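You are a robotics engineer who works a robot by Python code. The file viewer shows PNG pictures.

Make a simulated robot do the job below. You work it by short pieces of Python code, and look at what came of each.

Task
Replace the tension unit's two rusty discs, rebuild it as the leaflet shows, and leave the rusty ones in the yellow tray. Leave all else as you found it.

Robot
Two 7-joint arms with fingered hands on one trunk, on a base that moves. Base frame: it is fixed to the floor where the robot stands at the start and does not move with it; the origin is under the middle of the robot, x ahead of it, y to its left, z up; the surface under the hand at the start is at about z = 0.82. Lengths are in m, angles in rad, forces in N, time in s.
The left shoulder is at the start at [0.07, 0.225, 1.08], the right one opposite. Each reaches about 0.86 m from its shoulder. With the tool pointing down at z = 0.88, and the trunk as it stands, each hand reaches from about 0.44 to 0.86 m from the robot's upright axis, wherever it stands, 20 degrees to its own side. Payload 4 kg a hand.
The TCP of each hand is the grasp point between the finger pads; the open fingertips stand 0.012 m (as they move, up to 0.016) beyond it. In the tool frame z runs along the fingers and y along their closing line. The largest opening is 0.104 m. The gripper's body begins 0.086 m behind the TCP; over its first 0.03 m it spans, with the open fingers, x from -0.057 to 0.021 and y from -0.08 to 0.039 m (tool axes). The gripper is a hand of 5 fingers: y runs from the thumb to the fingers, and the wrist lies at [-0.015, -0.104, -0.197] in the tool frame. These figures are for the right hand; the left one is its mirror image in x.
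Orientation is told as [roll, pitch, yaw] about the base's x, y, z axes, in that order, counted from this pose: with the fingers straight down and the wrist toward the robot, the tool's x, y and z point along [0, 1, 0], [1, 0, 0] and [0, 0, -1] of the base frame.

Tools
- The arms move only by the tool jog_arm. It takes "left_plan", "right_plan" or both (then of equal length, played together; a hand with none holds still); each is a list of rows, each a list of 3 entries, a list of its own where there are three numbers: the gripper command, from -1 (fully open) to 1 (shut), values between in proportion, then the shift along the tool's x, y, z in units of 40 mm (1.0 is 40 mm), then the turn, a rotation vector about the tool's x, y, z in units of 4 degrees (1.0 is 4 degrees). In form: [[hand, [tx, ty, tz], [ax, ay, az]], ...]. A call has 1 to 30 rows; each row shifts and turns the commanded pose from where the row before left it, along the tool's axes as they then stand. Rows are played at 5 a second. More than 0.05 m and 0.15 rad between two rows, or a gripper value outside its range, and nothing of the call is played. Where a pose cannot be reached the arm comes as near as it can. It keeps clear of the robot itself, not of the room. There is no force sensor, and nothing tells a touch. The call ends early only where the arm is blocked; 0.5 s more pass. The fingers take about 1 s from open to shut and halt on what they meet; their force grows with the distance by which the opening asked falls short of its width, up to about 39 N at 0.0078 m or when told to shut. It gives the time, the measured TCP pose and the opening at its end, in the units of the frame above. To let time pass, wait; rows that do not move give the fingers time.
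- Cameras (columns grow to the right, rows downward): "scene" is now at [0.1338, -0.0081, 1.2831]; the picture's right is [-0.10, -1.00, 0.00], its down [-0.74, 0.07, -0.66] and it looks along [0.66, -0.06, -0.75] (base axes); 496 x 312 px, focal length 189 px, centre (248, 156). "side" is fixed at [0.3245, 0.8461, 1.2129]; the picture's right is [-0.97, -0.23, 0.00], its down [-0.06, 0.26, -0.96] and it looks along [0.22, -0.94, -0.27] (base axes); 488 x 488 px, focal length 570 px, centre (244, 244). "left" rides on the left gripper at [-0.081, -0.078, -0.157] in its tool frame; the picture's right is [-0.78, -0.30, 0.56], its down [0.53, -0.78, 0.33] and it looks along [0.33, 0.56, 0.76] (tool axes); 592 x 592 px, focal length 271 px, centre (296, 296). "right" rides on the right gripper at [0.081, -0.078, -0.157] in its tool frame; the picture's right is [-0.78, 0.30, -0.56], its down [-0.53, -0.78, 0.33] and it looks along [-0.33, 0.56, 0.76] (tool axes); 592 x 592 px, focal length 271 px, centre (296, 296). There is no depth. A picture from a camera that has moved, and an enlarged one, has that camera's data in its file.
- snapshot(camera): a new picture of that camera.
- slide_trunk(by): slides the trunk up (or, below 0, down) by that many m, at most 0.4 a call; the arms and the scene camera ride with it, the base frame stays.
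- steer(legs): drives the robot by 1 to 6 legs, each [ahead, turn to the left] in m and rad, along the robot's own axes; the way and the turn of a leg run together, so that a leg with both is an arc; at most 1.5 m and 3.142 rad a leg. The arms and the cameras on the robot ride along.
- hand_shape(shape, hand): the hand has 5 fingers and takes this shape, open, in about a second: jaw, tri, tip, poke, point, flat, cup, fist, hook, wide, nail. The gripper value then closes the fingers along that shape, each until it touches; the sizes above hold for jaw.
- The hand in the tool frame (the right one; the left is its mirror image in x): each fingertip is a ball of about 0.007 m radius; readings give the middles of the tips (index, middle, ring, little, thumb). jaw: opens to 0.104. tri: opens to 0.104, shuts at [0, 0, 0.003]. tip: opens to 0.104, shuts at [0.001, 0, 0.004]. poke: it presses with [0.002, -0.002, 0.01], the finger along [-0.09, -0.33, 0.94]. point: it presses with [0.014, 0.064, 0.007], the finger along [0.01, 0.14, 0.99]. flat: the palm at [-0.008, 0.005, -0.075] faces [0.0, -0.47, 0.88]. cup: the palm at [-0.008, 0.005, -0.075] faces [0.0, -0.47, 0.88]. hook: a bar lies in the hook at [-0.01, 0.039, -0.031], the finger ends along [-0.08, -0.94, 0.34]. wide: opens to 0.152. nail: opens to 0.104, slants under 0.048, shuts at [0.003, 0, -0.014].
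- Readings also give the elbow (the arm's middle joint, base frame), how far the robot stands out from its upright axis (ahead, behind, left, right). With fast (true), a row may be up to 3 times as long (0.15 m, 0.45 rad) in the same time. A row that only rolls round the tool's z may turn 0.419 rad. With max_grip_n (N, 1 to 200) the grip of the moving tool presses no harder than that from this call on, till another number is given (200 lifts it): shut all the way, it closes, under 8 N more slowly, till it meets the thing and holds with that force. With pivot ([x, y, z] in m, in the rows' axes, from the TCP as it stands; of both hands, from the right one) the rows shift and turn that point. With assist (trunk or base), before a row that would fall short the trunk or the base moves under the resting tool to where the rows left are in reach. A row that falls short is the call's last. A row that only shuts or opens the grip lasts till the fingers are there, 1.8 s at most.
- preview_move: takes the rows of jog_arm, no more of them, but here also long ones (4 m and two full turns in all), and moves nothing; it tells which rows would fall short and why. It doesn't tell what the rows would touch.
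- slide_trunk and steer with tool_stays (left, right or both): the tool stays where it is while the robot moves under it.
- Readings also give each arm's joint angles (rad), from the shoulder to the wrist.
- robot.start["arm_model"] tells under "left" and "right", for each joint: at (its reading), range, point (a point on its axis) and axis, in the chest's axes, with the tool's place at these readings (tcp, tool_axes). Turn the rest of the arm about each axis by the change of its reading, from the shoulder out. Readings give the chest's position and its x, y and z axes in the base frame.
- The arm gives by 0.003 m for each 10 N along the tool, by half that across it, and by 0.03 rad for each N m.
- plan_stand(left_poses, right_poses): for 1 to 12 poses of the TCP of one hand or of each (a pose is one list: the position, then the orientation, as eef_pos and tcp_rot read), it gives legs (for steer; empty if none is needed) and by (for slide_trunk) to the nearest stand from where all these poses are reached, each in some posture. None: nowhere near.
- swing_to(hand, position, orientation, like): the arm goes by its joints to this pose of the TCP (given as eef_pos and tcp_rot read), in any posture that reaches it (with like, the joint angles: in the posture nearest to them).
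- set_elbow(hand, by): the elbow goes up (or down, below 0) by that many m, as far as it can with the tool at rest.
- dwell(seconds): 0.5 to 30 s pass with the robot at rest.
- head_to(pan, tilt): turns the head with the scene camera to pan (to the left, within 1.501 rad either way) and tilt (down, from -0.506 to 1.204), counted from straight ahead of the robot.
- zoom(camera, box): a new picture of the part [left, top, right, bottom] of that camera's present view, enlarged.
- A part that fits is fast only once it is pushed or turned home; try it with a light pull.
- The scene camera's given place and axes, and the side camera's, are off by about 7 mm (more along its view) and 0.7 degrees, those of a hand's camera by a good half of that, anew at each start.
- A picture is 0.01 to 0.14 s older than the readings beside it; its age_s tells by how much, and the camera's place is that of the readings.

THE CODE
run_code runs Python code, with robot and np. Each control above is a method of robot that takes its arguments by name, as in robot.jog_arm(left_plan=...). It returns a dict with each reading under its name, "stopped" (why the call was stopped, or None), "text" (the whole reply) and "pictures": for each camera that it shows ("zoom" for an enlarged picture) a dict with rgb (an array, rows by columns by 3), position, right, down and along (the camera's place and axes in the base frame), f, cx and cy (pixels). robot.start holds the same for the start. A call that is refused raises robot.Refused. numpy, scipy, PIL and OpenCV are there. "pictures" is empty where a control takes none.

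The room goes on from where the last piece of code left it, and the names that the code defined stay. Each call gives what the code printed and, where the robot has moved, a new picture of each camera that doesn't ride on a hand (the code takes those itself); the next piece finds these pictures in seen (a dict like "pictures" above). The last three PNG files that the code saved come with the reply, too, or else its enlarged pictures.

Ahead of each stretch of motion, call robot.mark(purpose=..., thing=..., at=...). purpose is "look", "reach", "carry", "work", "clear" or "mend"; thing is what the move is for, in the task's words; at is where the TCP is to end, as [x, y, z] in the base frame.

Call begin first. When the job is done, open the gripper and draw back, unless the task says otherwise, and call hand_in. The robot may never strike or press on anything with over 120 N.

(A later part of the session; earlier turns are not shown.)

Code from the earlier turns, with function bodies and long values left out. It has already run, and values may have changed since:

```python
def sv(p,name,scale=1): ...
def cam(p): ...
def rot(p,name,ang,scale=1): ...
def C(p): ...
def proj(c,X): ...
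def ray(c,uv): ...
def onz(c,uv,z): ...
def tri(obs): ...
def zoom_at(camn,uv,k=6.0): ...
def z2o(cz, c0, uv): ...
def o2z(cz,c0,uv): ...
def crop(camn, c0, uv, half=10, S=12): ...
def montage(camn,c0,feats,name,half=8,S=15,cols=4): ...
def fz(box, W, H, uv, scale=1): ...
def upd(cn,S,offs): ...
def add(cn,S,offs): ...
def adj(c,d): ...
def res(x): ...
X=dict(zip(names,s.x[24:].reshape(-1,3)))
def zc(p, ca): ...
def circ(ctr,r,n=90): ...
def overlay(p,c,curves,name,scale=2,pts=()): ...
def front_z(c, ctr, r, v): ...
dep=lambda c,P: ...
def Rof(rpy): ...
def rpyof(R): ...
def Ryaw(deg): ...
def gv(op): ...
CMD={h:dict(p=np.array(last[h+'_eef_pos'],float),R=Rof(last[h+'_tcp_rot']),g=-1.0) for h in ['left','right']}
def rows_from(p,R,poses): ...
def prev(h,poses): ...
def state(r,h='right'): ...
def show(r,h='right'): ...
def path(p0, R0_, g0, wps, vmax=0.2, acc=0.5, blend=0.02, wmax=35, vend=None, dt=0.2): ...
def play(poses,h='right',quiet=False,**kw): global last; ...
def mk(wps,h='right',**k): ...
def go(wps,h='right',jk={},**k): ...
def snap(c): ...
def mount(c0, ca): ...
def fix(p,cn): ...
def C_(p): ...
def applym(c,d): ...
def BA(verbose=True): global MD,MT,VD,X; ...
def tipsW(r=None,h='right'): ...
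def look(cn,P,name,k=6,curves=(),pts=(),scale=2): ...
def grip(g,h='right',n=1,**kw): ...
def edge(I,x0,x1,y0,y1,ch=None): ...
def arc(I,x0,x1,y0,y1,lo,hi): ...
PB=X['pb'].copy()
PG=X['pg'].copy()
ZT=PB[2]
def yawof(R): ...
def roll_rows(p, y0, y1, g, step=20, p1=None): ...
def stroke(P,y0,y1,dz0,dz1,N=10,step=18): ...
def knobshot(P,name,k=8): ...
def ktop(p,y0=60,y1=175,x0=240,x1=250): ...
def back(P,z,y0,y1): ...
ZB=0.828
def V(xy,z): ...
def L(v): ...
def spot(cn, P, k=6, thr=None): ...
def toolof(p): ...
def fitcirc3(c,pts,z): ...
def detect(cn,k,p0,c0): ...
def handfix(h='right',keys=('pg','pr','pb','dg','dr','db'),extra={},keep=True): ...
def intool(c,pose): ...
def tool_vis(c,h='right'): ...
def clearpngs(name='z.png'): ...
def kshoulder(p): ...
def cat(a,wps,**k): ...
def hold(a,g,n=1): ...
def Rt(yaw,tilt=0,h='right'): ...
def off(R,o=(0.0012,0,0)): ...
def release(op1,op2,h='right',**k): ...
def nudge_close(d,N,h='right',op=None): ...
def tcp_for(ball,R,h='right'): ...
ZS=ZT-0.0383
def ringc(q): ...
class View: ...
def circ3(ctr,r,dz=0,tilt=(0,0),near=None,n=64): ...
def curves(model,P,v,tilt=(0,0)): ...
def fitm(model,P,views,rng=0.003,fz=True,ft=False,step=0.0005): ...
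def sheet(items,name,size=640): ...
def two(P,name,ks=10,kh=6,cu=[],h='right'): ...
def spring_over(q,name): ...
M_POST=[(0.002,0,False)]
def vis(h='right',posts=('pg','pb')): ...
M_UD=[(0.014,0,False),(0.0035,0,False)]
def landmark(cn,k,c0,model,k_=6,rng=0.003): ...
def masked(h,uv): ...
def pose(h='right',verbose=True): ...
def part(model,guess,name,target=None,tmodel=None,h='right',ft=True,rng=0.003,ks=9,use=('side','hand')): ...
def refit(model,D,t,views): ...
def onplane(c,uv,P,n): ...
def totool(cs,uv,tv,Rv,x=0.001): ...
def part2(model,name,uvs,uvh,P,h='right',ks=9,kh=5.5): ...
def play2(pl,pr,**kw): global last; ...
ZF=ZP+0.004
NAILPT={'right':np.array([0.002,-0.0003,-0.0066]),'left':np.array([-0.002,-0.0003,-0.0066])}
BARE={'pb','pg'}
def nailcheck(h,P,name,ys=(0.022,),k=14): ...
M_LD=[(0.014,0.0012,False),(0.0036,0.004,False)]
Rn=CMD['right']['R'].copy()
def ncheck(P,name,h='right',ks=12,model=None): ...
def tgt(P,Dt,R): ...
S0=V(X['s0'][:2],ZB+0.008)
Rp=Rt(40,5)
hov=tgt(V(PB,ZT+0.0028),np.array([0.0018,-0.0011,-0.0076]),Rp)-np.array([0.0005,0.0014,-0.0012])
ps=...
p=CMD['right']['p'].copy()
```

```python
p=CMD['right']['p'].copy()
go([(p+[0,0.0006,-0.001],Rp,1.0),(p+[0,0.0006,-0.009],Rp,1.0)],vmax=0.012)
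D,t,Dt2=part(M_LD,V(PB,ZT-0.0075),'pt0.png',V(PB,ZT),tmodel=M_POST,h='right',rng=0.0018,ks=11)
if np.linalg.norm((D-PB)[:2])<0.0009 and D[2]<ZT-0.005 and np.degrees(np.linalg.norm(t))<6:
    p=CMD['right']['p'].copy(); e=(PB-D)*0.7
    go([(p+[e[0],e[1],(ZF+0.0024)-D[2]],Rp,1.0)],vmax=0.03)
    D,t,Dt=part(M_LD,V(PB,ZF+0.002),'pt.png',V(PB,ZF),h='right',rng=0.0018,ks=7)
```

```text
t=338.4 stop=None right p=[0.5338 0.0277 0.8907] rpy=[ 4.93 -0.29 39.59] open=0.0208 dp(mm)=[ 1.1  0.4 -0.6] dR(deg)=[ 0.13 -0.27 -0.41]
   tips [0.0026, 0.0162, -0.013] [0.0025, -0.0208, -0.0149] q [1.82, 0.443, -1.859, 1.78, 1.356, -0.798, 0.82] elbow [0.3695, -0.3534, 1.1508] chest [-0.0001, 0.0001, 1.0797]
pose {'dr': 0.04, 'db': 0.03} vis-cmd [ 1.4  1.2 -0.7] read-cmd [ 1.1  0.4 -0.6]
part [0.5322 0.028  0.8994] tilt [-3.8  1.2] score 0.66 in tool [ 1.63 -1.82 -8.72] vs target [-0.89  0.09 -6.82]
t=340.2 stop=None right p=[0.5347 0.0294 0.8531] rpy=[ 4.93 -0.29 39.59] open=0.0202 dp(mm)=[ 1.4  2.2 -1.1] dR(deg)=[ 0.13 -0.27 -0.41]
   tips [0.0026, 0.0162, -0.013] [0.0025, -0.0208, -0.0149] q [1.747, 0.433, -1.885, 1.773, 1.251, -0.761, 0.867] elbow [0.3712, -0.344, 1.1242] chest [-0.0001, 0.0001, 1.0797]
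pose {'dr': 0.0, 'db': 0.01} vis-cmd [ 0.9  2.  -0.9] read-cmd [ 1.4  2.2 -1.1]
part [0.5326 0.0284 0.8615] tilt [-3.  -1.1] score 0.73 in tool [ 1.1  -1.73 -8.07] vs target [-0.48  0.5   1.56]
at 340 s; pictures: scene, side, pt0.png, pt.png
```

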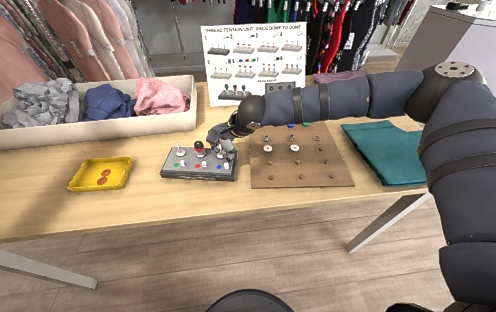

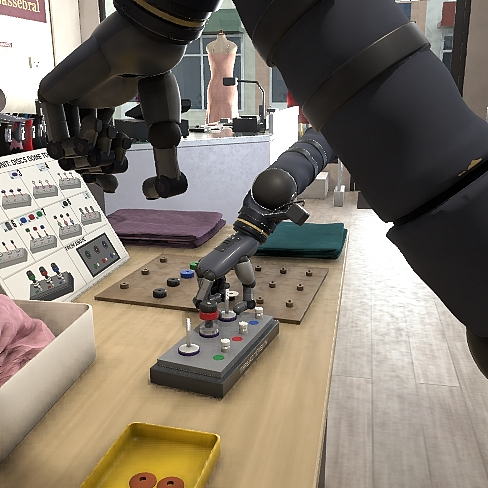

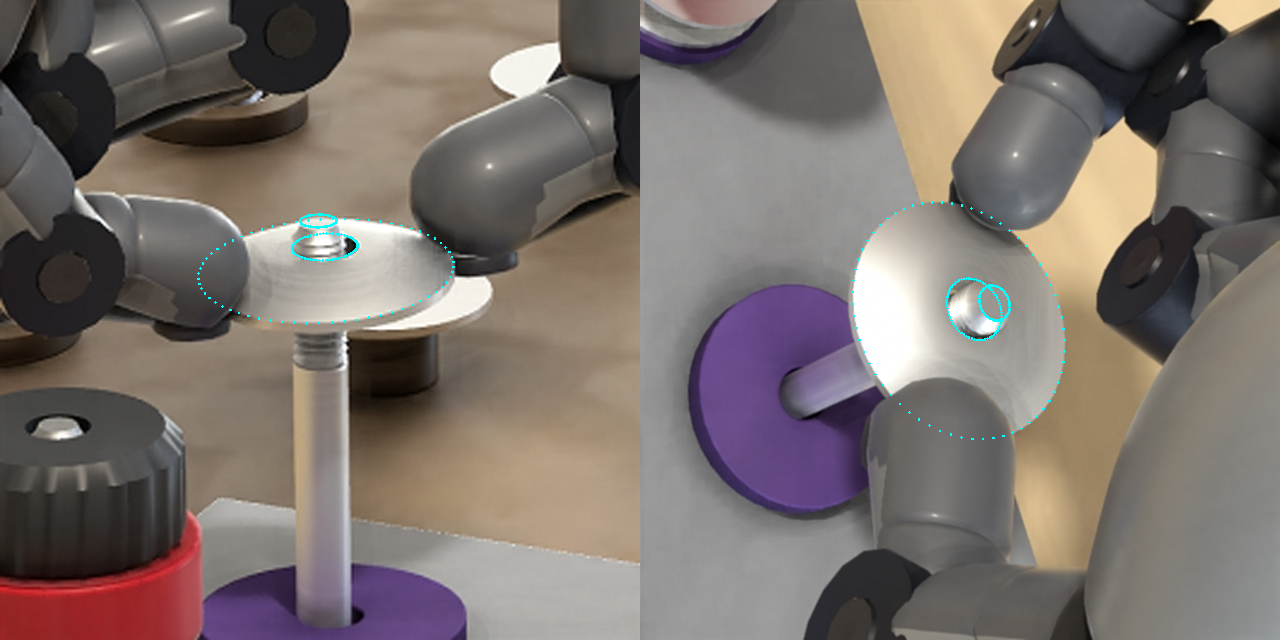

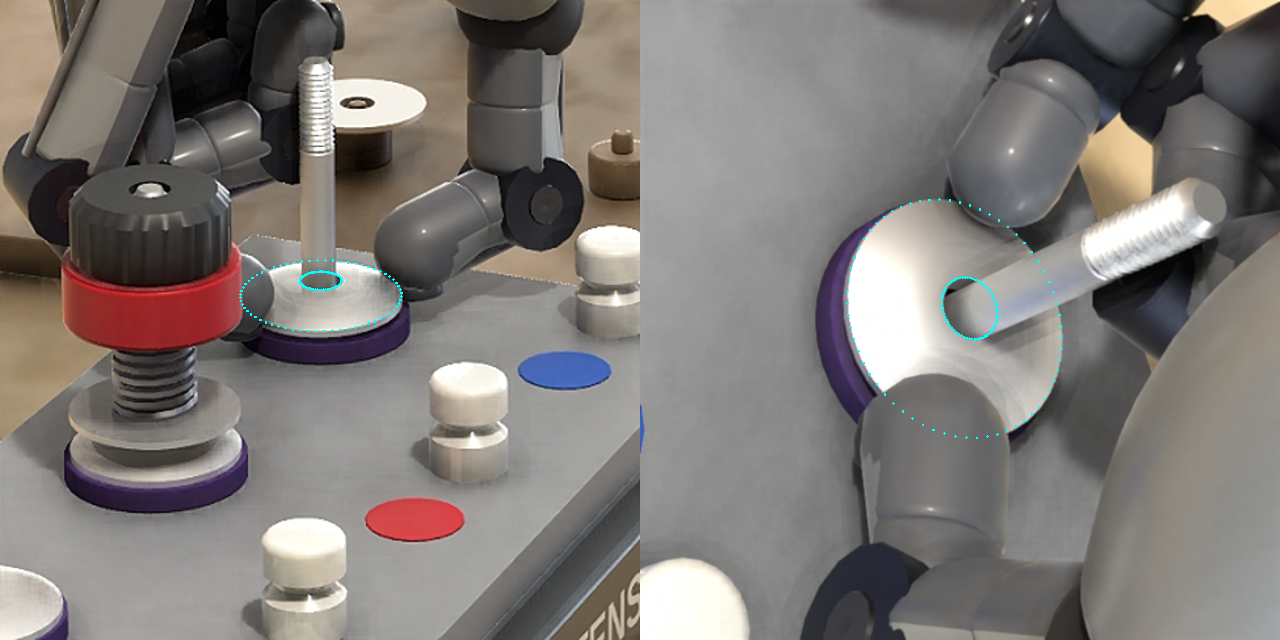

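```python
def leave_and_reach(P,post,thing,what,R2,nail_dz,op=0.040,name='nc.png',via=None):
    robot.mark(purpose="clear", thing=thing, at=[float(post[0]),float(post[1]),0.912])
    release(0.024,0.029)
    p=CMD['right']['p'].copy(); R=CMD['right']['R']
    away=-R[:,0]*0.001; away[2]=0
    tp=P+[0,0,nail_dz]-R2@NAILPT['right']
    play(mk([(p+away+[0,0,0.012],R,gv(0.031)),(V(p+away,0.910),R,gv(0.033))],vmax=0.08),quiet=True)
    vs=View('side',V(post,ZF+0.015),8); overlay(vs.p,vs.c,[],name,scale=1.4)
    robot.mark(purpose="reach", thing=what, at=[float(x) for x in tp])
    err=np.array([0.0006,0.0011,-0.0009])
    wps=(via or [(V(p+away-[0.0,0.015,0],0.918),R,gv(0.036))])+[(tp-err+[0,0.008,0.06],R2,gv(op)),(tp-err+[0,0,0.025],R2,gv(op))]
    ps=mk(wps,vmax=0.18); ps=cat(ps,[(tp-err,R2,gv(op))],vmax=0.05)
    play(ps)
U0=V(X['u0'][:2],ZB+0.012)
vs=View('side',U0,12); D0,_,s_=fitm(M_UD,U0,[vs],rng=0.002,fz=False); print(U0,D0,s_)
leave_and_reach(U0,PB,"new disc on the blue post","upper disc for the green post",Rn,-0.0032)
BARE.update({'pb','pg'})
D,t,Dt=part(M_UD,U0,'pt.png',U0,h='right',rng=0.0024,ks=12)
```

```text
[ 0.56428748 -0.12315239  0.84      ] [ 0.56413972 -0.12275033  0.84      ] 0.9095914220589472
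t=345.3 stop=None right p=[ 0.5643 -0.1254  0.8306] rpy=[ 5.1  -0.11 34.89] open=0.0384 dp(mm)=[-0.4 -0.2 -0.4] dR(deg)=[ 0.15 -0.04 -0.11]
   tips [0.0022, 0.0272, -0.0129] [0.0004, -0.0275, -0.0156] q [1.714, 0.796, -1.932, 1.792, 1.374, -0.672, 0.532] elbow [0.3146, -0.4471, 1.1108] chest [-0.0001, 0.0007, 1.0823]
pose {'n0': 0.08, 'm1': 0.16, 'r2': 0.08} vis-cmd [ 0.7  0.4 -1. ] read-cmd [-0.4 -0.2 -0.4]
part [ 0.5643 -0.1234  0.8399] tilt [ 0.1 -0.4] score 0.94 in tool [ 2.71 -0.09 -9.75] vs target [-0.   -0.23 -0.06]
at 345 s; pictures: scene, side, nc.png, pt.png
```

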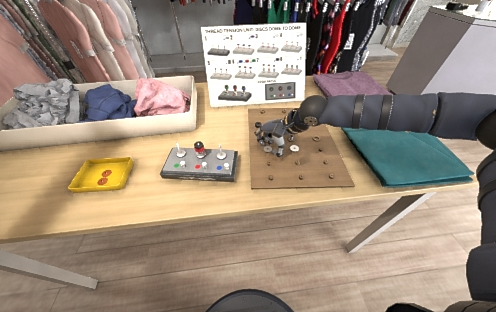

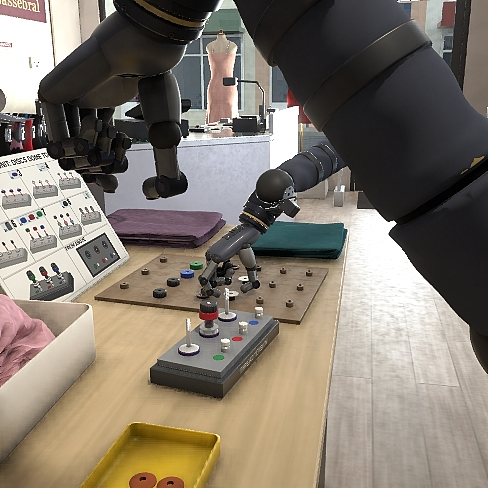

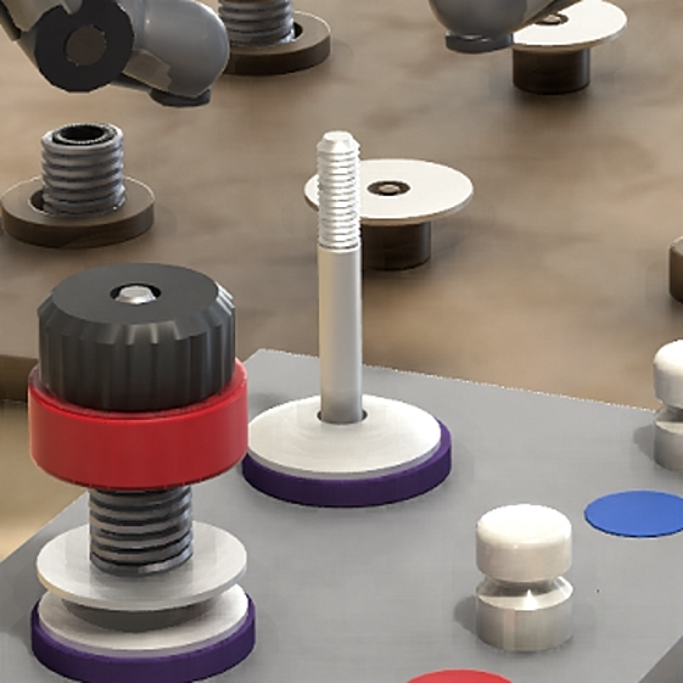

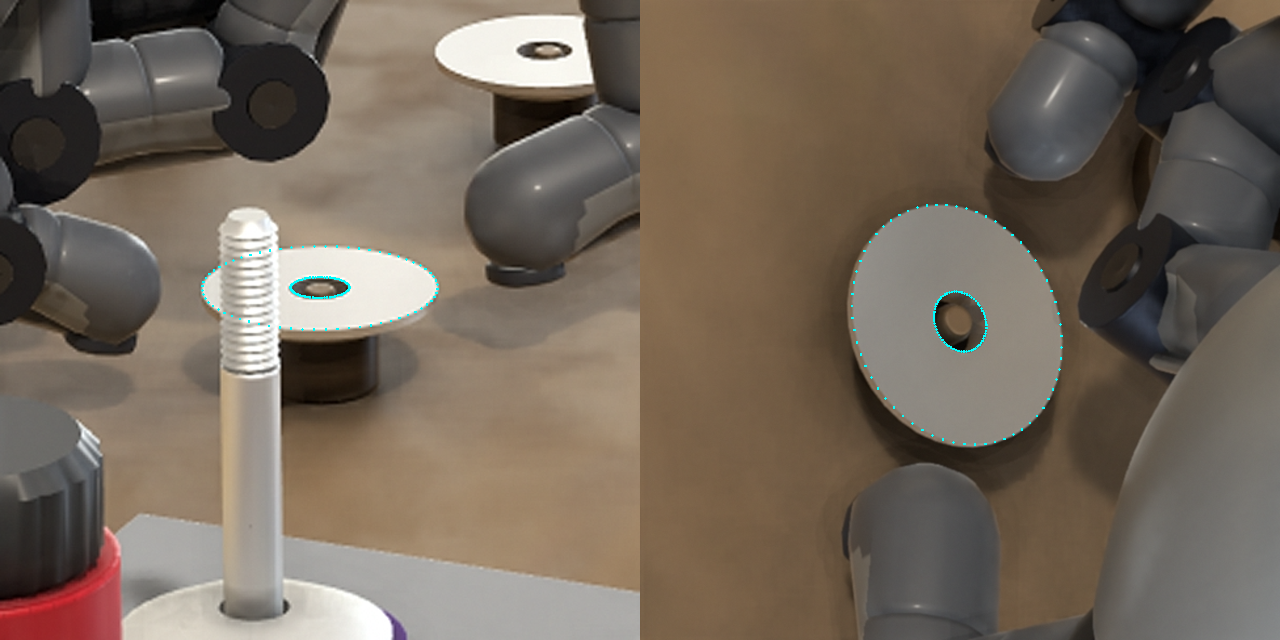

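```python
nudge_close([0.0004,0.0009,0.0],5,'right')
D,t,Dt=part(M_UD,U0,'pt.png',U0,h='right',rng=0.0024,ks=12)
```

```text
t=347.0 stop=None right p=[ 0.5645 -0.1233  0.832 ] rpy=[ 5.04 -0.11 35.01] open=0.0199 dp(mm)=[-0.6  1.   1. ] dR(deg)=[ 0.1  -0.07  0.01]
   tips [0.0034, 0.017, -0.0132] [0.0017, -0.0199, -0.0139] q [1.712, 0.792, -1.932, 1.792, 1.372, -0.672, 0.536] elbow [0.3148, -0.4484, 1.11] chest [-0.0004, 0.0008, 1.0823]
pose {'n0': 0.44, 'm1': 0.39, 'r2': 0.1, 'pb': 0.12} vis-cmd [0.3 1.1 1. ] read-cmd [-0.6  1.   1. ]
part [ 0.5644 -0.1237  0.84  ] tilt [ 0.4 -2.4] score 0.74 in tool [ 1.01 -1.06 -8.06] vs target [ 0.12 -0.55  0.02]
at 347 s; pictures: scene, side, pt.png
```

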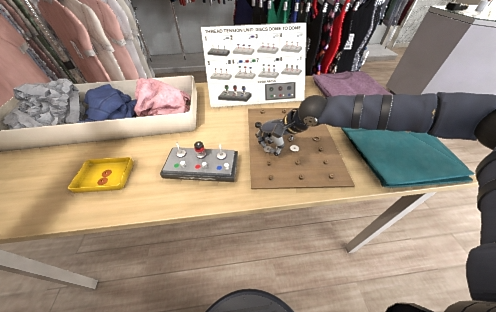

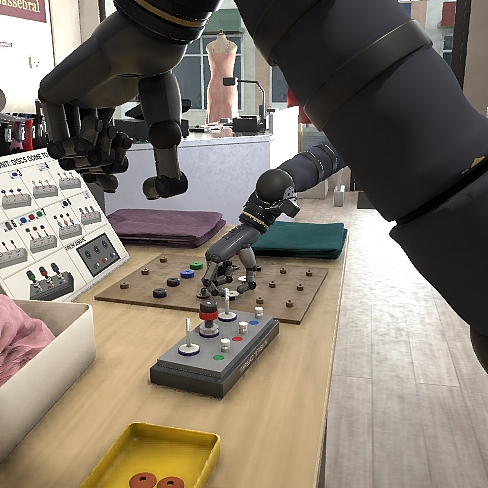

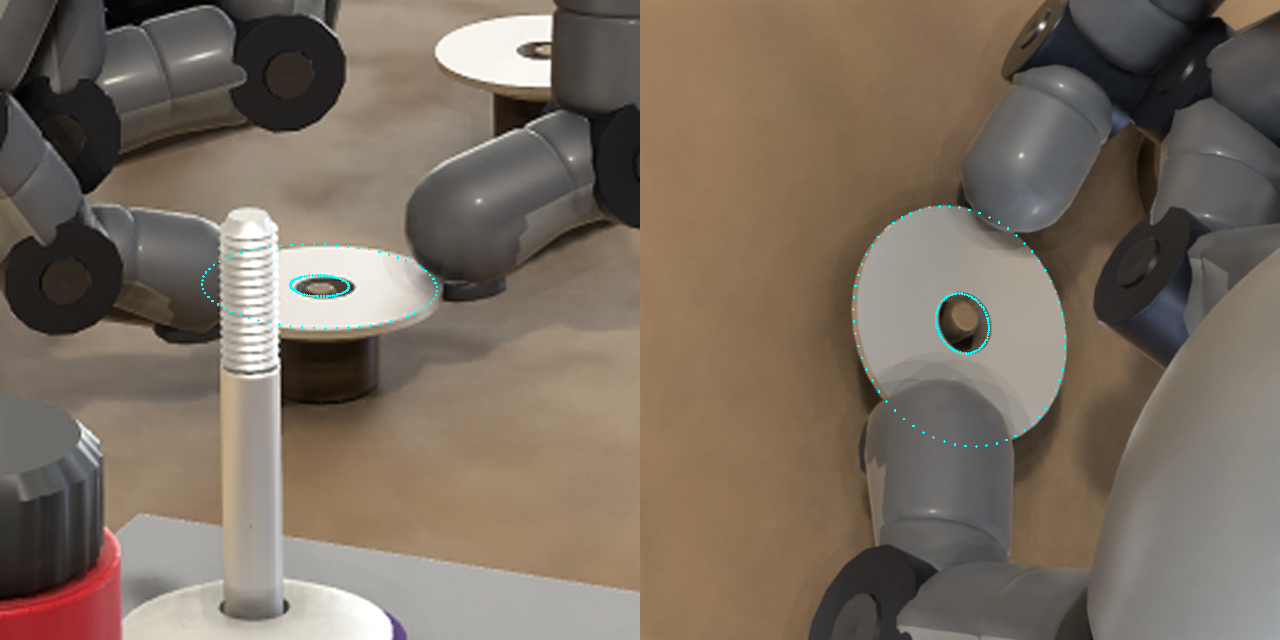

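```python
robot.mark(purpose="carry", thing="upper disc onto the green post", at=[0.556,0.152,0.860])
Rp=Rt(41,5)
p=CMD['right']['p'].copy()
hov=tgt(V(PG,ZT+0.0068),np.array([0.0017,-0.0009,-0.0090]),Rp)-np.array([0.0011,0.0019,-0.0015])
ps=mk([(p+[0.0,0.0004,0.010],Rn,1.0)],vmax=0.03)
ps=cat(ps,[(p+[0.0,0.0004,0.04],Rn,1.0),(np.array([0.56,-0.06,0.925]),Rp,1.0),(np.array([0.558,0.05,0.932]),Rp,1.0),(V(hov[:2]-[0,0.008],0.930),Rp,1.0),(hov+[0,0,0.010],Rp,1.0),(hov,Rp,1.0)],vmax=0.15,acc=0.3)
play(ps)
BARE.discard('pg'); BARE.add('pb')
D,t,Dt=part(M_UD,V(PG,ZT+0.0068),'pt.png',V(PG,ZT),tmodel=M_POST,h='right',rng=0.003,ks=11)
```

```text
t=350.8 stop=None right p=[0.5563 0.1518 0.9035] rpy=[ 4.98  0.06 40.79] open=0.0191 dp(mm)=[ 0.5 -0.5 -1.9] dR(deg)=[-0.05  0.03 -0.21]
   tips [0.003, 0.0161, -0.013] [0.0017, -0.0199, -0.0139] q [1.801, 0.063, -1.829, 1.401, 1.468, -0.813, 0.778] elbow [0.3945, -0.2253, 1.1546] chest [0.0004, -0.0001, 1.0827]
pose {'dg': 0.06, 'dr': 0.07, 'db': 0.06, 'pb': 0.08} vis-cmd [ 0.9  1.8 -3. ] read-cmd [ 0.5 -0.5 -1.9]
part [0.5551 0.1532 0.9112] tilt [-1.1 -0.4] score 0.66 in tool [ 1.15 -1.84 -8.69] vs target [-0.52 -1.1   4.95]
at 351 s; pictures: scene, side, pt.png
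```

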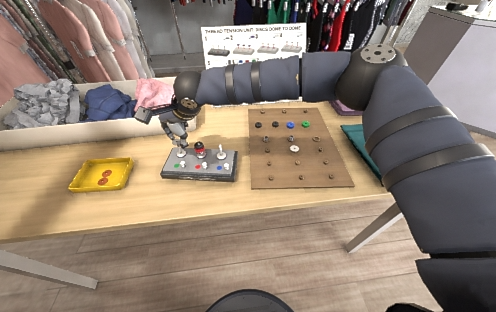

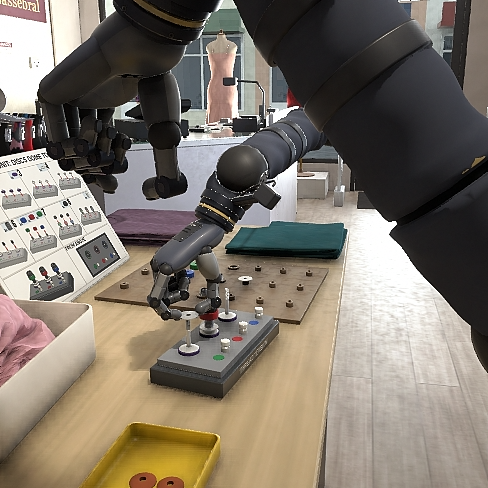

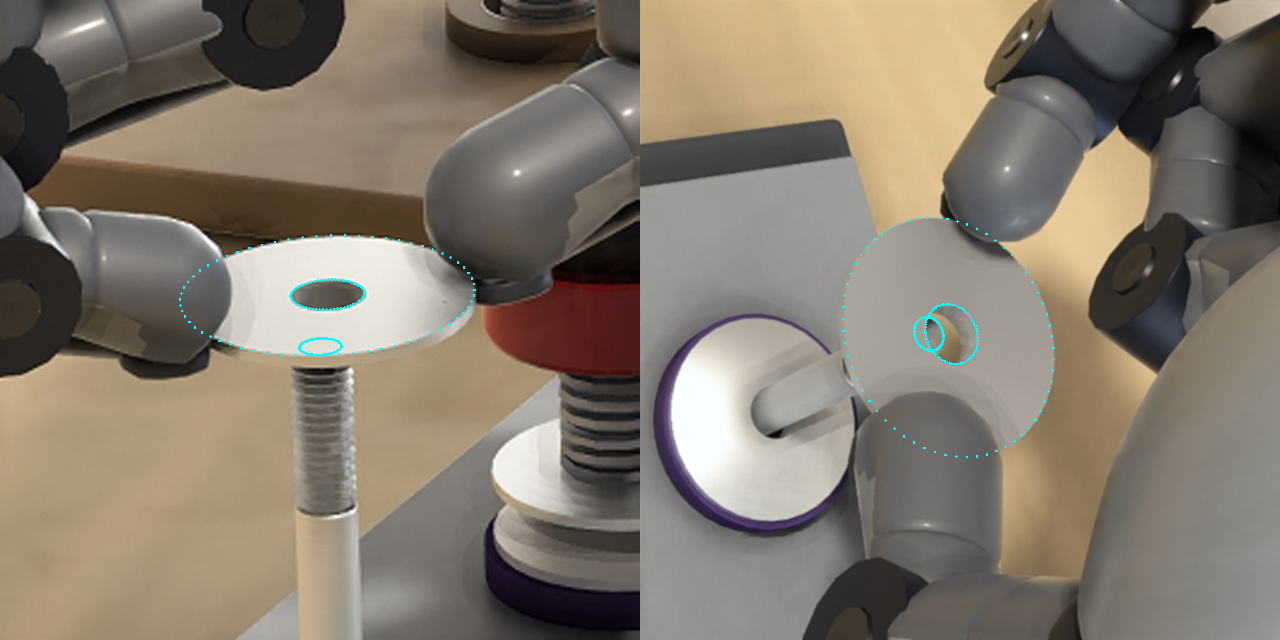

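```python
def thread_on(model,post,D,h_ref,z_final,tol=0.0008,ks=11,depth=0.008,tmax=6,vdown=0.03):
    # D: measured reference point; h_ref: height of the reference over the part's bottom
    R=CMD['right']['R']
    for i in range(2):
        e=(post-D); e[2]=0; gap=D[2]-h_ref-ZT
        if np.linalg.norm(e)<tol: break
        dz=min(0,0.0014-gap)
        play([(CMD['right']['p']+e*0.92+[0,0,dz],R,1.0)],quiet=True)
        D,t,Dt=part(model,V(post,D[2]+dz),'pt0.png',V(post,ZT),tmodel=M_POST,rng=0.0018,ks=ks)
    e=(post-D); e[2]=0; gap=D[2]-h_ref-ZT
    if np.linalg.norm(e)>0.0012: print('not centred'); return D,None,None
    p=CMD['right']['p'].copy()
    go([(p+e*0.8+[0,0,-max(gap-0.0005,0.0004)],R,1.0),(p+e*0.8+[0,0,-gap-depth],R,1.0)],vmax=0.012)
    zexp=ZT+h_ref-depth
    D,t,Dt=part(model,V(post,zexp),'pt1.png',V(post,ZT),tmodel=M_POST,rng=0.0018,ks=ks)
    if np.linalg.norm((D-post)[:2])<0.001 and D[2]<zexp+0.002 and np.degrees(np.linalg.norm(t))<tmax:
        p=CMD['right']['p'].copy(); e=(post-D)*0.7
        go([(p+[e[0],e[1],z_final-D[2]],R,1.0)],vmax=vdown)
        D,t,Dt=part(model,V(post,z_final),'pt.png',V(post,z_final),rng=0.0018,ks=8)
    else: print('stopped after entry')
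    return D,t,Dt
D,t,Dt=thread_on(M_UD,PG,D,0.004,ZS+0.001)
```

```text
pose {'dg': 0.04, 'dr': 0.06, 'db': 0.05, 'pb': 0.07} vis-cmd [ 1.1  1.9 -2.1] read-cmd [ 1.6  0.9 -1.5]
part [0.5558 0.1542 0.9119] tilt [-0.6 -0.8] score 0.67 in tool [ 1.04 -1.79 -8.57] vs target [ 0.16 -0.03  5.7 ]
t=352.7 stop=None right p=[0.5565 0.1545 0.895 ] rpy=[ 4.98  0.06 40.79] open=0.0191 dp(mm)=[ 0.3  1.2 -0.7] dR(deg)=[-0.05  0.03 -0.21]
   tips [0.003, 0.0161, -0.013] [0.0017, -0.0199, -0.0139] q [1.787, 0.059, -1.836, 1.401, 1.45, -0.805, 0.789] elbow [0.3936, -0.2249, 1.1475] chest [0.0005, -0.0001, 1.0827]
pose {'dg': 0.04, 'dr': 0.08, 'pb': 0.03} vis-cmd [ 0.6  1.3 -1. ] read-cmd [ 0.3  1.2 -0.7]
part [0.5553 0.1536 0.9032] tilt [-0.7 -0.8] score 0.64 in tool [ 0.93 -1.82 -8.41] vs target [-0.38 -0.64 -3.07]
t=354.3 stop=None right p=[0.5575 0.1554 0.8604] rpy=[ 4.98  0.06 40.79] open=0.0197 dp(mm)=[ 1.1  1.7 -1.1] dR(deg)=[-0.05  0.03 -0.21]
   tips [0.003, 0.0161, -0.013] [0.0034, -0.02, -0.0156] q [1.73, 0.049, -1.866, 1.391, 1.381, -0.768, 0.82] elbow [0.3973, -0.2215, 1.1283] chest [0.0004, -0.0001, 1.0827]
pose {'dg': 0.04, 'dr': 0.04} vis-cmd [ 0.9  1.9 -0.7] read-cmd [ 1.1  1.7 -1.1]
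part [0.5553 0.1551 0.8699] tilt [-1.3  0.8] score 0.65 in tool [ 1.65 -1.92 -9.03] vs target [-0.33  0.84  0.97]
at 354 s; pictures: scene, side, pt0.png, pt1.png, pt.png
```

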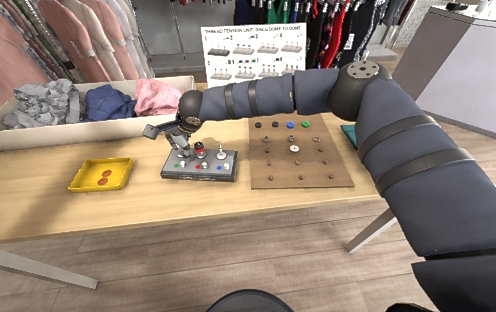

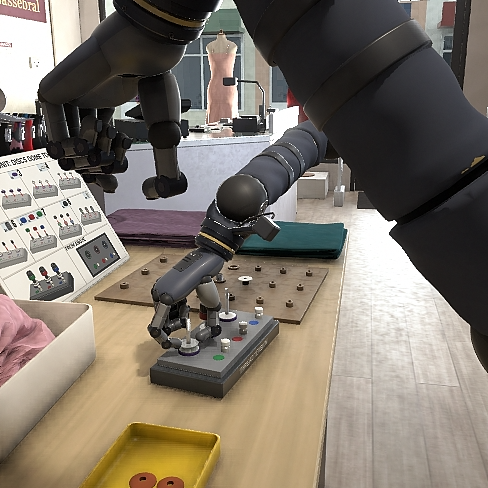

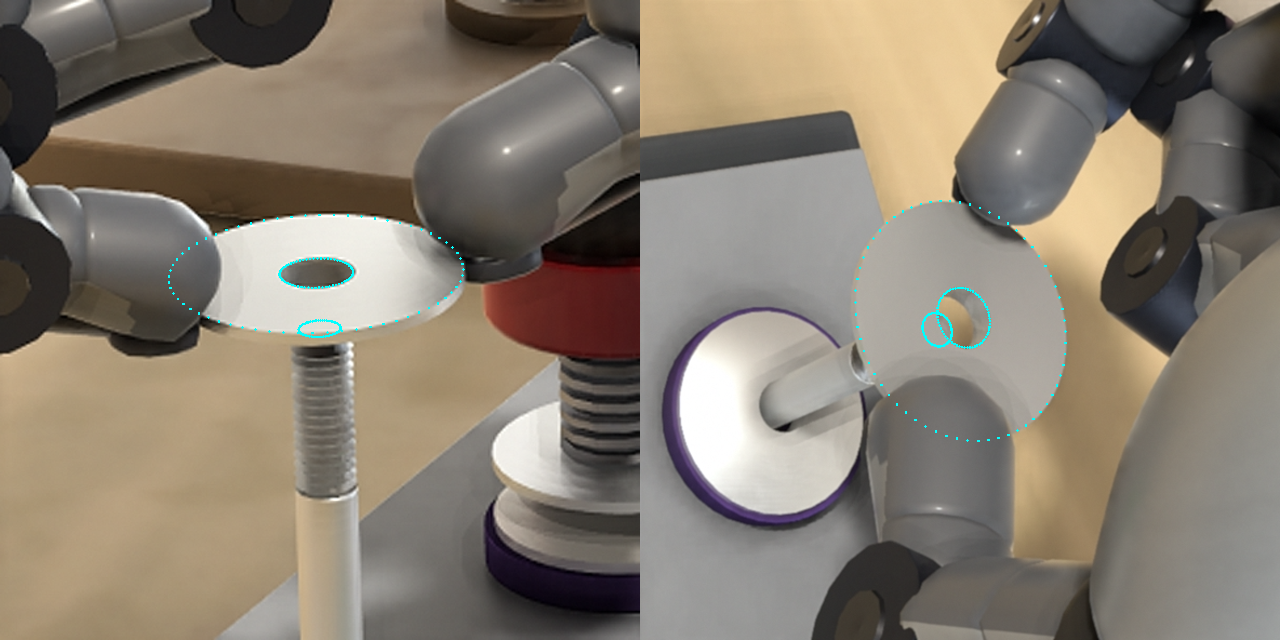

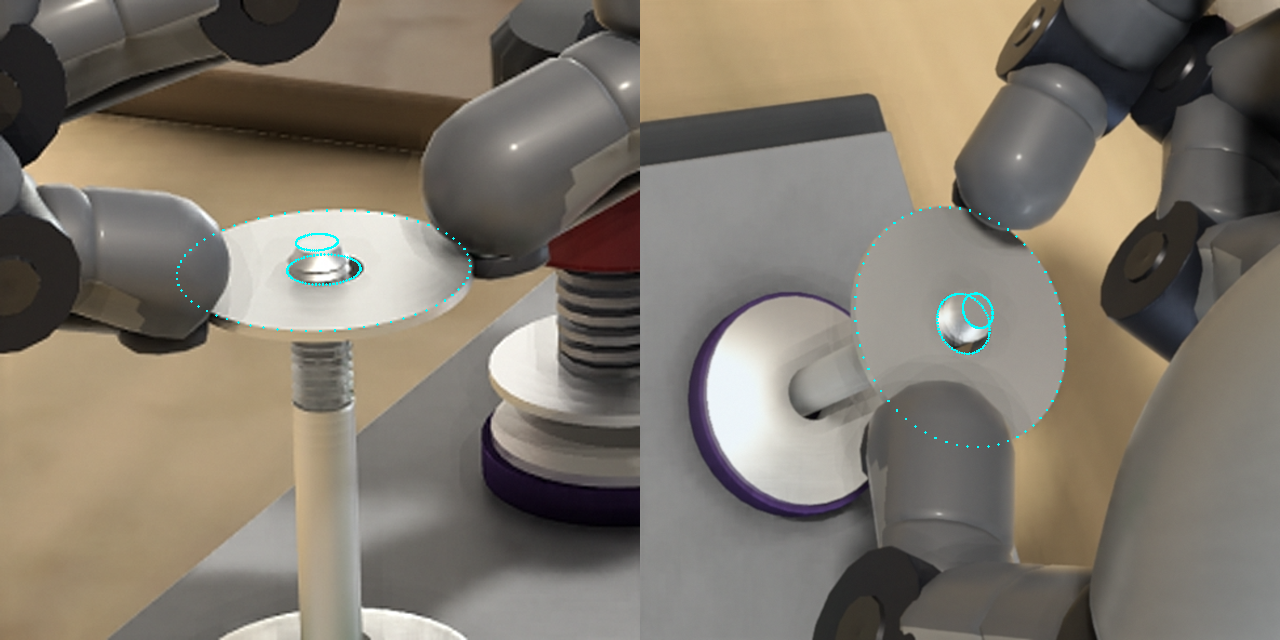

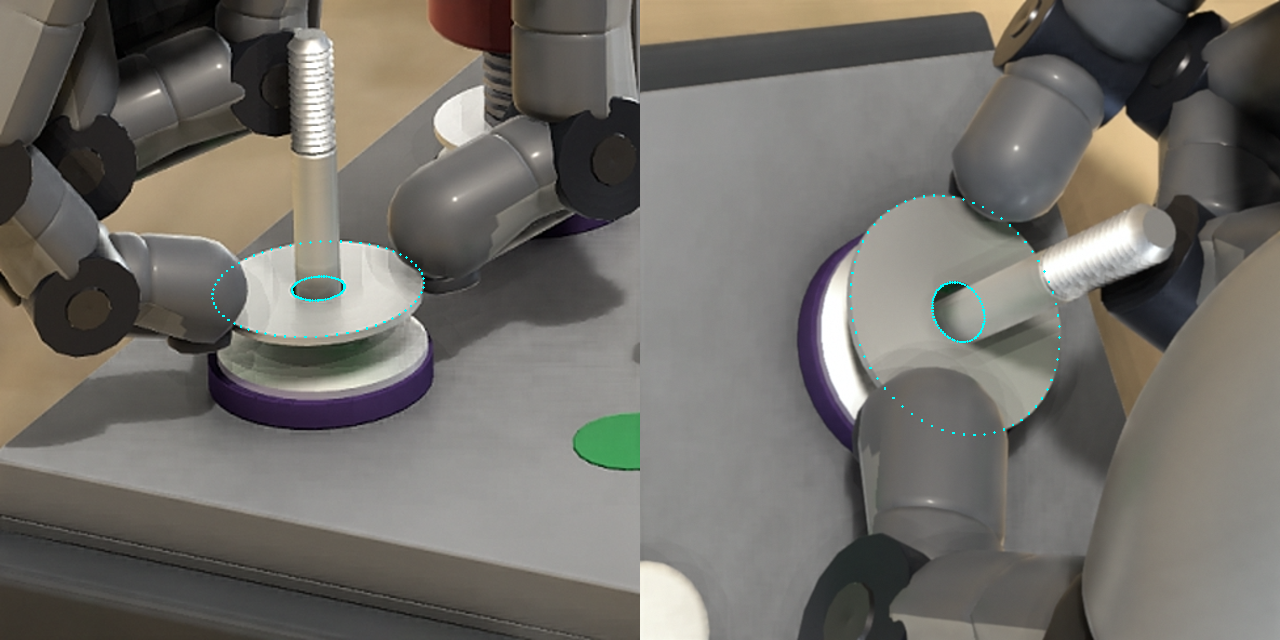

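```python
def leave_and_reach(P,post,thing,what,R2,nail_dz,op=0.040,name='nc.png',via=None):
    robot.mark(purpose="clear", thing=thing, at=[float(post[0]),float(post[1]),0.912])
    release(0.026,0.035)
    p=CMD['right']['p'].copy(); R=CMD['right']['R']
    away=-R[:,0]*0.001; away[2]=0
    tp=P+[0,0,nail_dz]-R2@NAILPT['right']
    play(mk([(p+away+[0,0,0.012],R,gv(0.035)),(V(p+away,0.910),R,gv(0.036))],vmax=0.08),quiet=True)
    vs=View('side',V(post,ZF+0.015),8); overlay(vs.p,vs.c,[],name,scale=1.4)
    robot.mark(purpose="reach", thing=what, at=[float(x) for x in tp])
    err=np.array([0.0004,0.0006,-0.0006])
    wps=(via or [(V(p+away-[0.0,0.015,0],0.918),R,gv(0.037))])+[(tp-err+[0,0.008,0.06],R2,gv(op)),(tp-err+[0,0,0.025],R2,gv(op))]
    ps=mk(wps,vmax=0.18); ps=cat(ps,[(tp-err,R2,gv(op))],vmax=0.05)
    play(ps)
U1=V(X['u1'][:2],ZB+0.012)
vs=View('side',U1,12); D1,_,s_=fitm(M_UD,U1,[vs],rng=0.002,fz=False); print(U1,D1,s_)
p=CMD['right']['p'].copy()
play([(p+[0,-0.0004,-0.0015],Rp,1.0)],quiet=True)
leave_and_reach(V([D1[0],0.5*(D1[1]+U1[1])],U1[2]),PG,"upper disc on the green post","upper disc for the blue post",Rn,-0.0034,via=[(np.array([0.556,0.135,0.926]),Rp,gv(0.037)),(np.array([0.556,-0.02,0.926]),Rn,gv(0.04))])
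BARE.update({'pb','pg'})
D,t,Dt=part(M_UD,U1,'pt.png',U1,h='right',rng=0.0024,ks=12)
```

```text
[ 0.55663917 -0.21288152  0.84      ] [ 0.55700386 -0.21253318  0.84      ] 0.9920548306976069
t=361.2 stop=None right p=[ 0.5584 -0.2139  0.8285] rpy=[ 4.93 -0.17 34.84] open=0.0402 dp(mm)=[ 0.7  0.4 -2. ] dR(deg)=[ 0.04 -0.18 -0.16]
   tips [0.0025, 0.0269, -0.0129] [0.0018, -0.0287, -0.015] q [1.735, 1.009, -1.957, 1.796, 1.56, -0.66, 0.211] elbow [0.2606, -0.493, 1.1013] chest [-0.0002, -0.0002, 1.0787]
pose {'n0': 0.19, 'n1': 0.25, 'm1': 0.28, 'u2': 0.23, 'r2': 0.01, 'f0': 0.29} vis-cmd [ 0.4  0.2 -2.7] read-cmd [ 0.7  0.4 -2. ]
part [ 0.557  -0.2128  0.8399] tilt [ 0.1 -0.4] score 0.96 in tool [  2.67  -0.05 -11.98] vs target [ 0.39  0.09 -0.07]
at 361 s; pictures: scene, side, nc.png, pt.png
```

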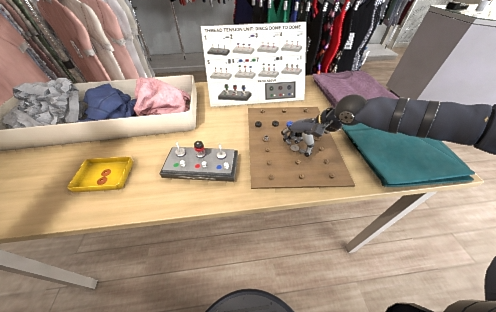

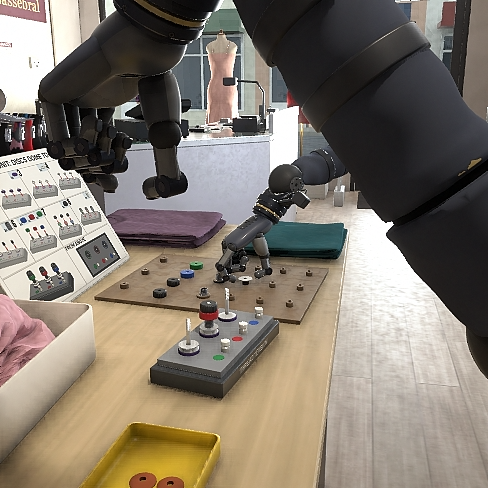

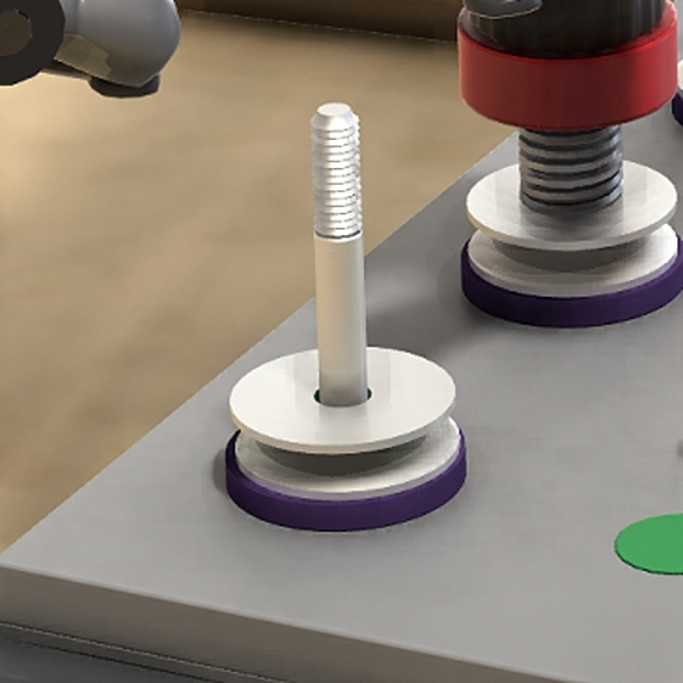

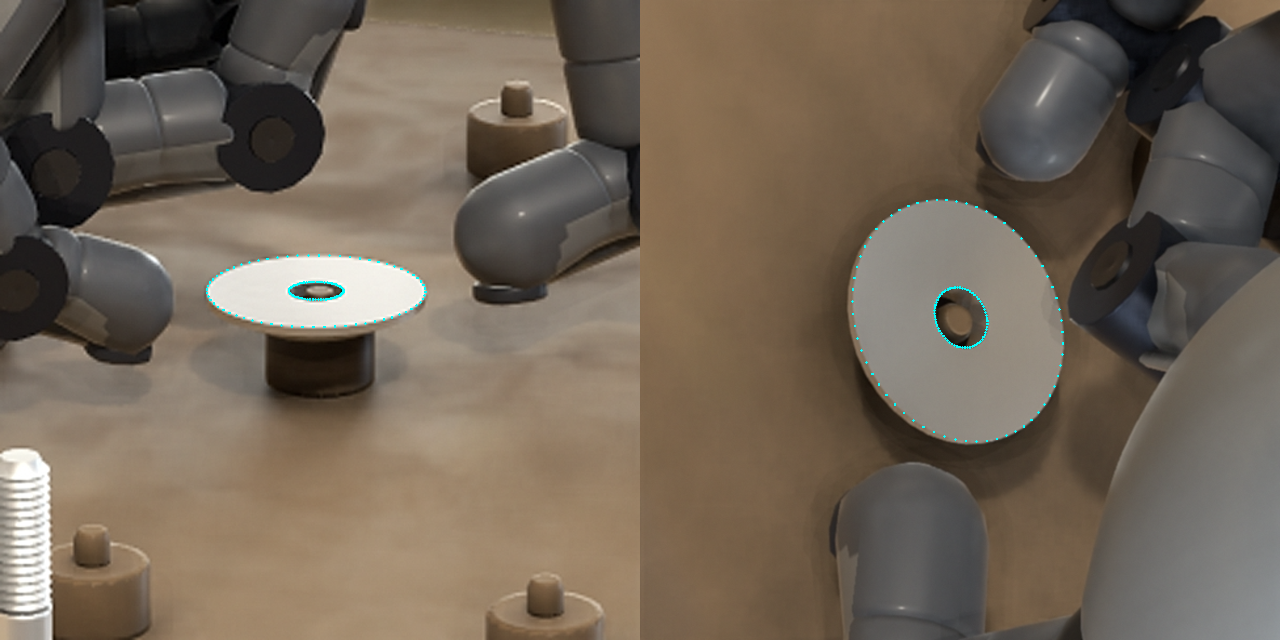

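```python
p=CMD['right']['p'].copy()
play([(p+[0.0004,0.0009,0.002],Rn,CMD['right']['g'])],quiet=True)
D,t,Dt=part(M_UD,D,'pt0.png',U1,h='right',rng=0.0012,ks=12)
if abs(Dt[2]+0.0098)<0.001:
    nudge_close([0,0,float(np.clip(-0.0098-Dt[2],-0.0005,0.0005))*1.0],5,'right')
    D,t,Dt=part(M_UD,D,'pt.png',U1,h='right',rng=0.0018,ks=12)
```

```text
pose {'n0': 0.09, 'n1': 0.27, 'm1': 0.47, 'u2': 0.43, 'r2': 0.34, 'f0': 0.08} vis-cmd [ 0.9  0.5 -3.1] read-cmd [-0.2  1.1 -1.5]
part [ 0.5571 -0.2127  0.84  ] tilt [ 0.1 -0.4] score 0.96 in tool [  2.14  -1.44 -10.46] vs target [ 0.42  0.15 -0.01]
t=363.1 stop=None right p=[ 0.5582 -0.2129  0.8318] rpy=[ 4.93 -0.17 34.84] open=0.0201 dp(mm)=[ 0.1  0.5 -1.2] dR(deg)=[ 0.04 -0.18 -0.16]
   tips [0.0026, 0.0163, -0.0137] [0.0023, -0.0206, -0.0147] q [1.738, 1.007, -1.953, 1.798, 1.564, -0.665, 0.213] elbow [0.2594, -0.4951, 1.1035] chest [-0.0002, -0.0001, 1.0787]
pose {'n0': 0.13, 'n1': 0.25, 'm1': 0.28, 'u2': 0.23, 'r2': 0.09, 'f0': 0.17} vis-cmd [ 0.9  0.6 -2.6] read-cmd [ 0.1  0.5 -1.2]
part [ 0.5564 -0.2129  0.8401] tilt [-1.1  1.2] score 0.85 in tool [ 2.26 -2.19 -9.58] vs target [-0.28 -0.01  0.1 ]
at 363 s; pictures: scene, side, pt0.png, pt.png
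```

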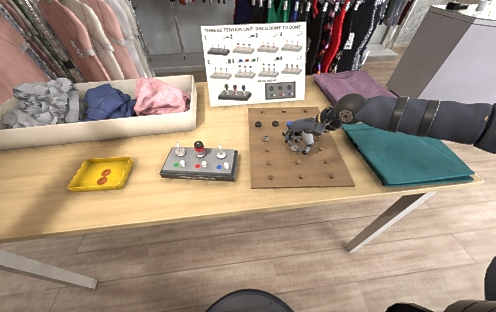

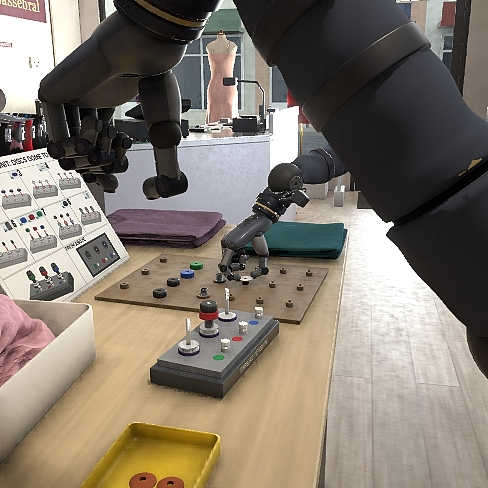

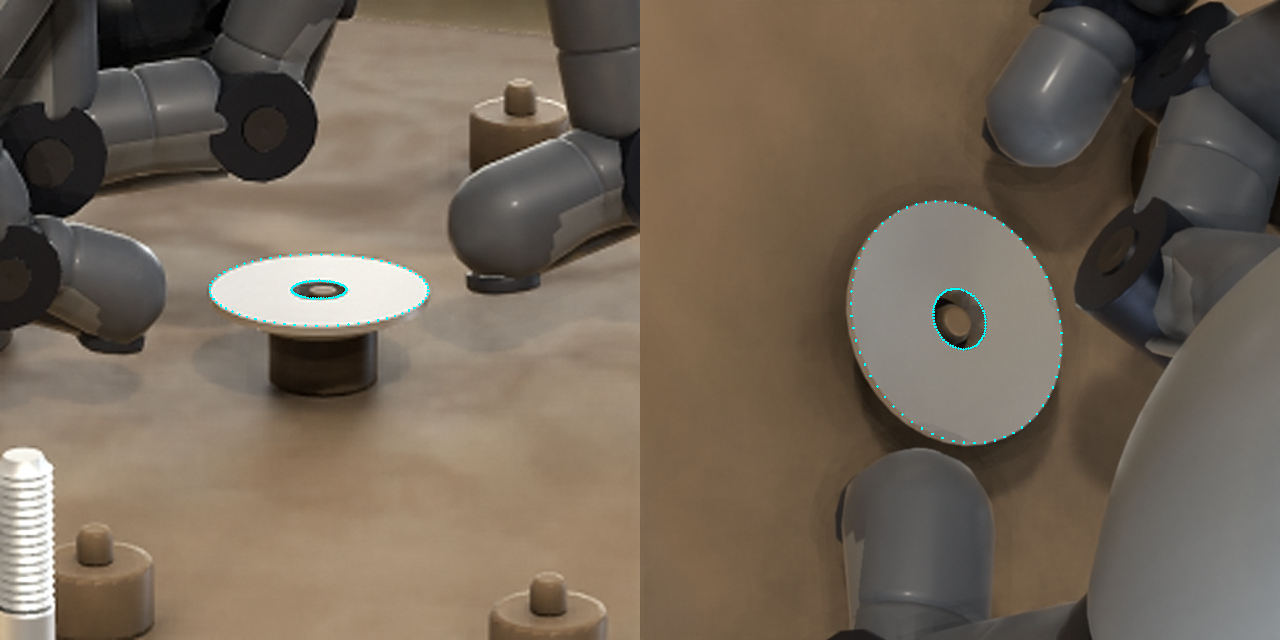

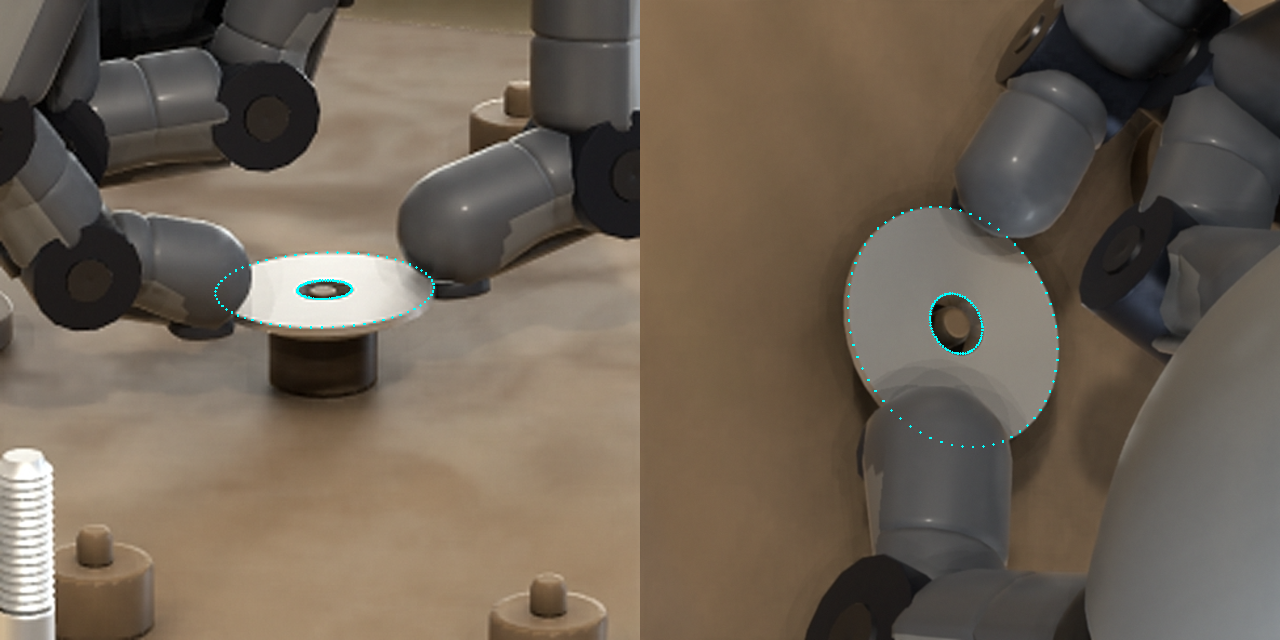

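```python
robot.mark(purpose="carry", thing="upper disc onto the blue post", at=[0.534,0.026,0.860])
Rp=Rt(40,5)
p=CMD['right']['p'].copy()
hov=tgt(V(PB,ZT+0.0070),np.array([0.0018,-0.0017,-0.0089]),Rp)-np.array([0.0012,0.0012,-0.0012])
ps=mk([(p+[0.0,0.0,0.010],Rn,1.0)],vmax=0.03)
ps=cat(ps,[(p+[0.0,0.0,0.04],Rn,1.0),(np.array([0.545,-0.10,0.918]),Rp,1.0),(V(hov[:2]-[0,0.008],0.924),Rp,1.0),(hov+[0,0,0.010],Rp,1.0),(hov,Rp,1.0)],vmax=0.15,acc=0.3)
play(ps)
BARE.discard('pb'); BARE.add('pg')
D,t,Dt=part(M_UD,V(PB,ZT+0.007),'pt.png',V(PB,ZT),tmodel=M_POST,h='right',rng=0.003,ks=11)
```

```text
t=366.6 stop=None right p=[0.5352 0.028  0.9044] rpy=[ 4.93 -0.06 39.88] open=0.0184 dp(mm)=[ 1.4  1.  -1. ] dR(deg)=[-0.02 -0.09 -0.12]
   tips [0.0026, 0.0163, -0.0137] [0.0026, -0.0194, -0.0146] q [1.871, 0.436, -1.881, 1.77, 1.419, -0.784, 0.798] elbow [0.3669, -0.3476, 1.1603] chest [-0.0003, 0.0001, 1.0792]
pose {'dr': 0.04, 'db': 0.03} vis-cmd [ 1.5  1.2 -1.6] read-cmd [ 1.4  1.  -1. ]
part [0.5334 0.0284 0.9124] tilt [0.8 1. ] score 0.63 in tool [ 2.08 -1.31 -8.45] vs target [0.38 0.49 6.13]
at 367 s; pictures: scene, side, pt.png
```

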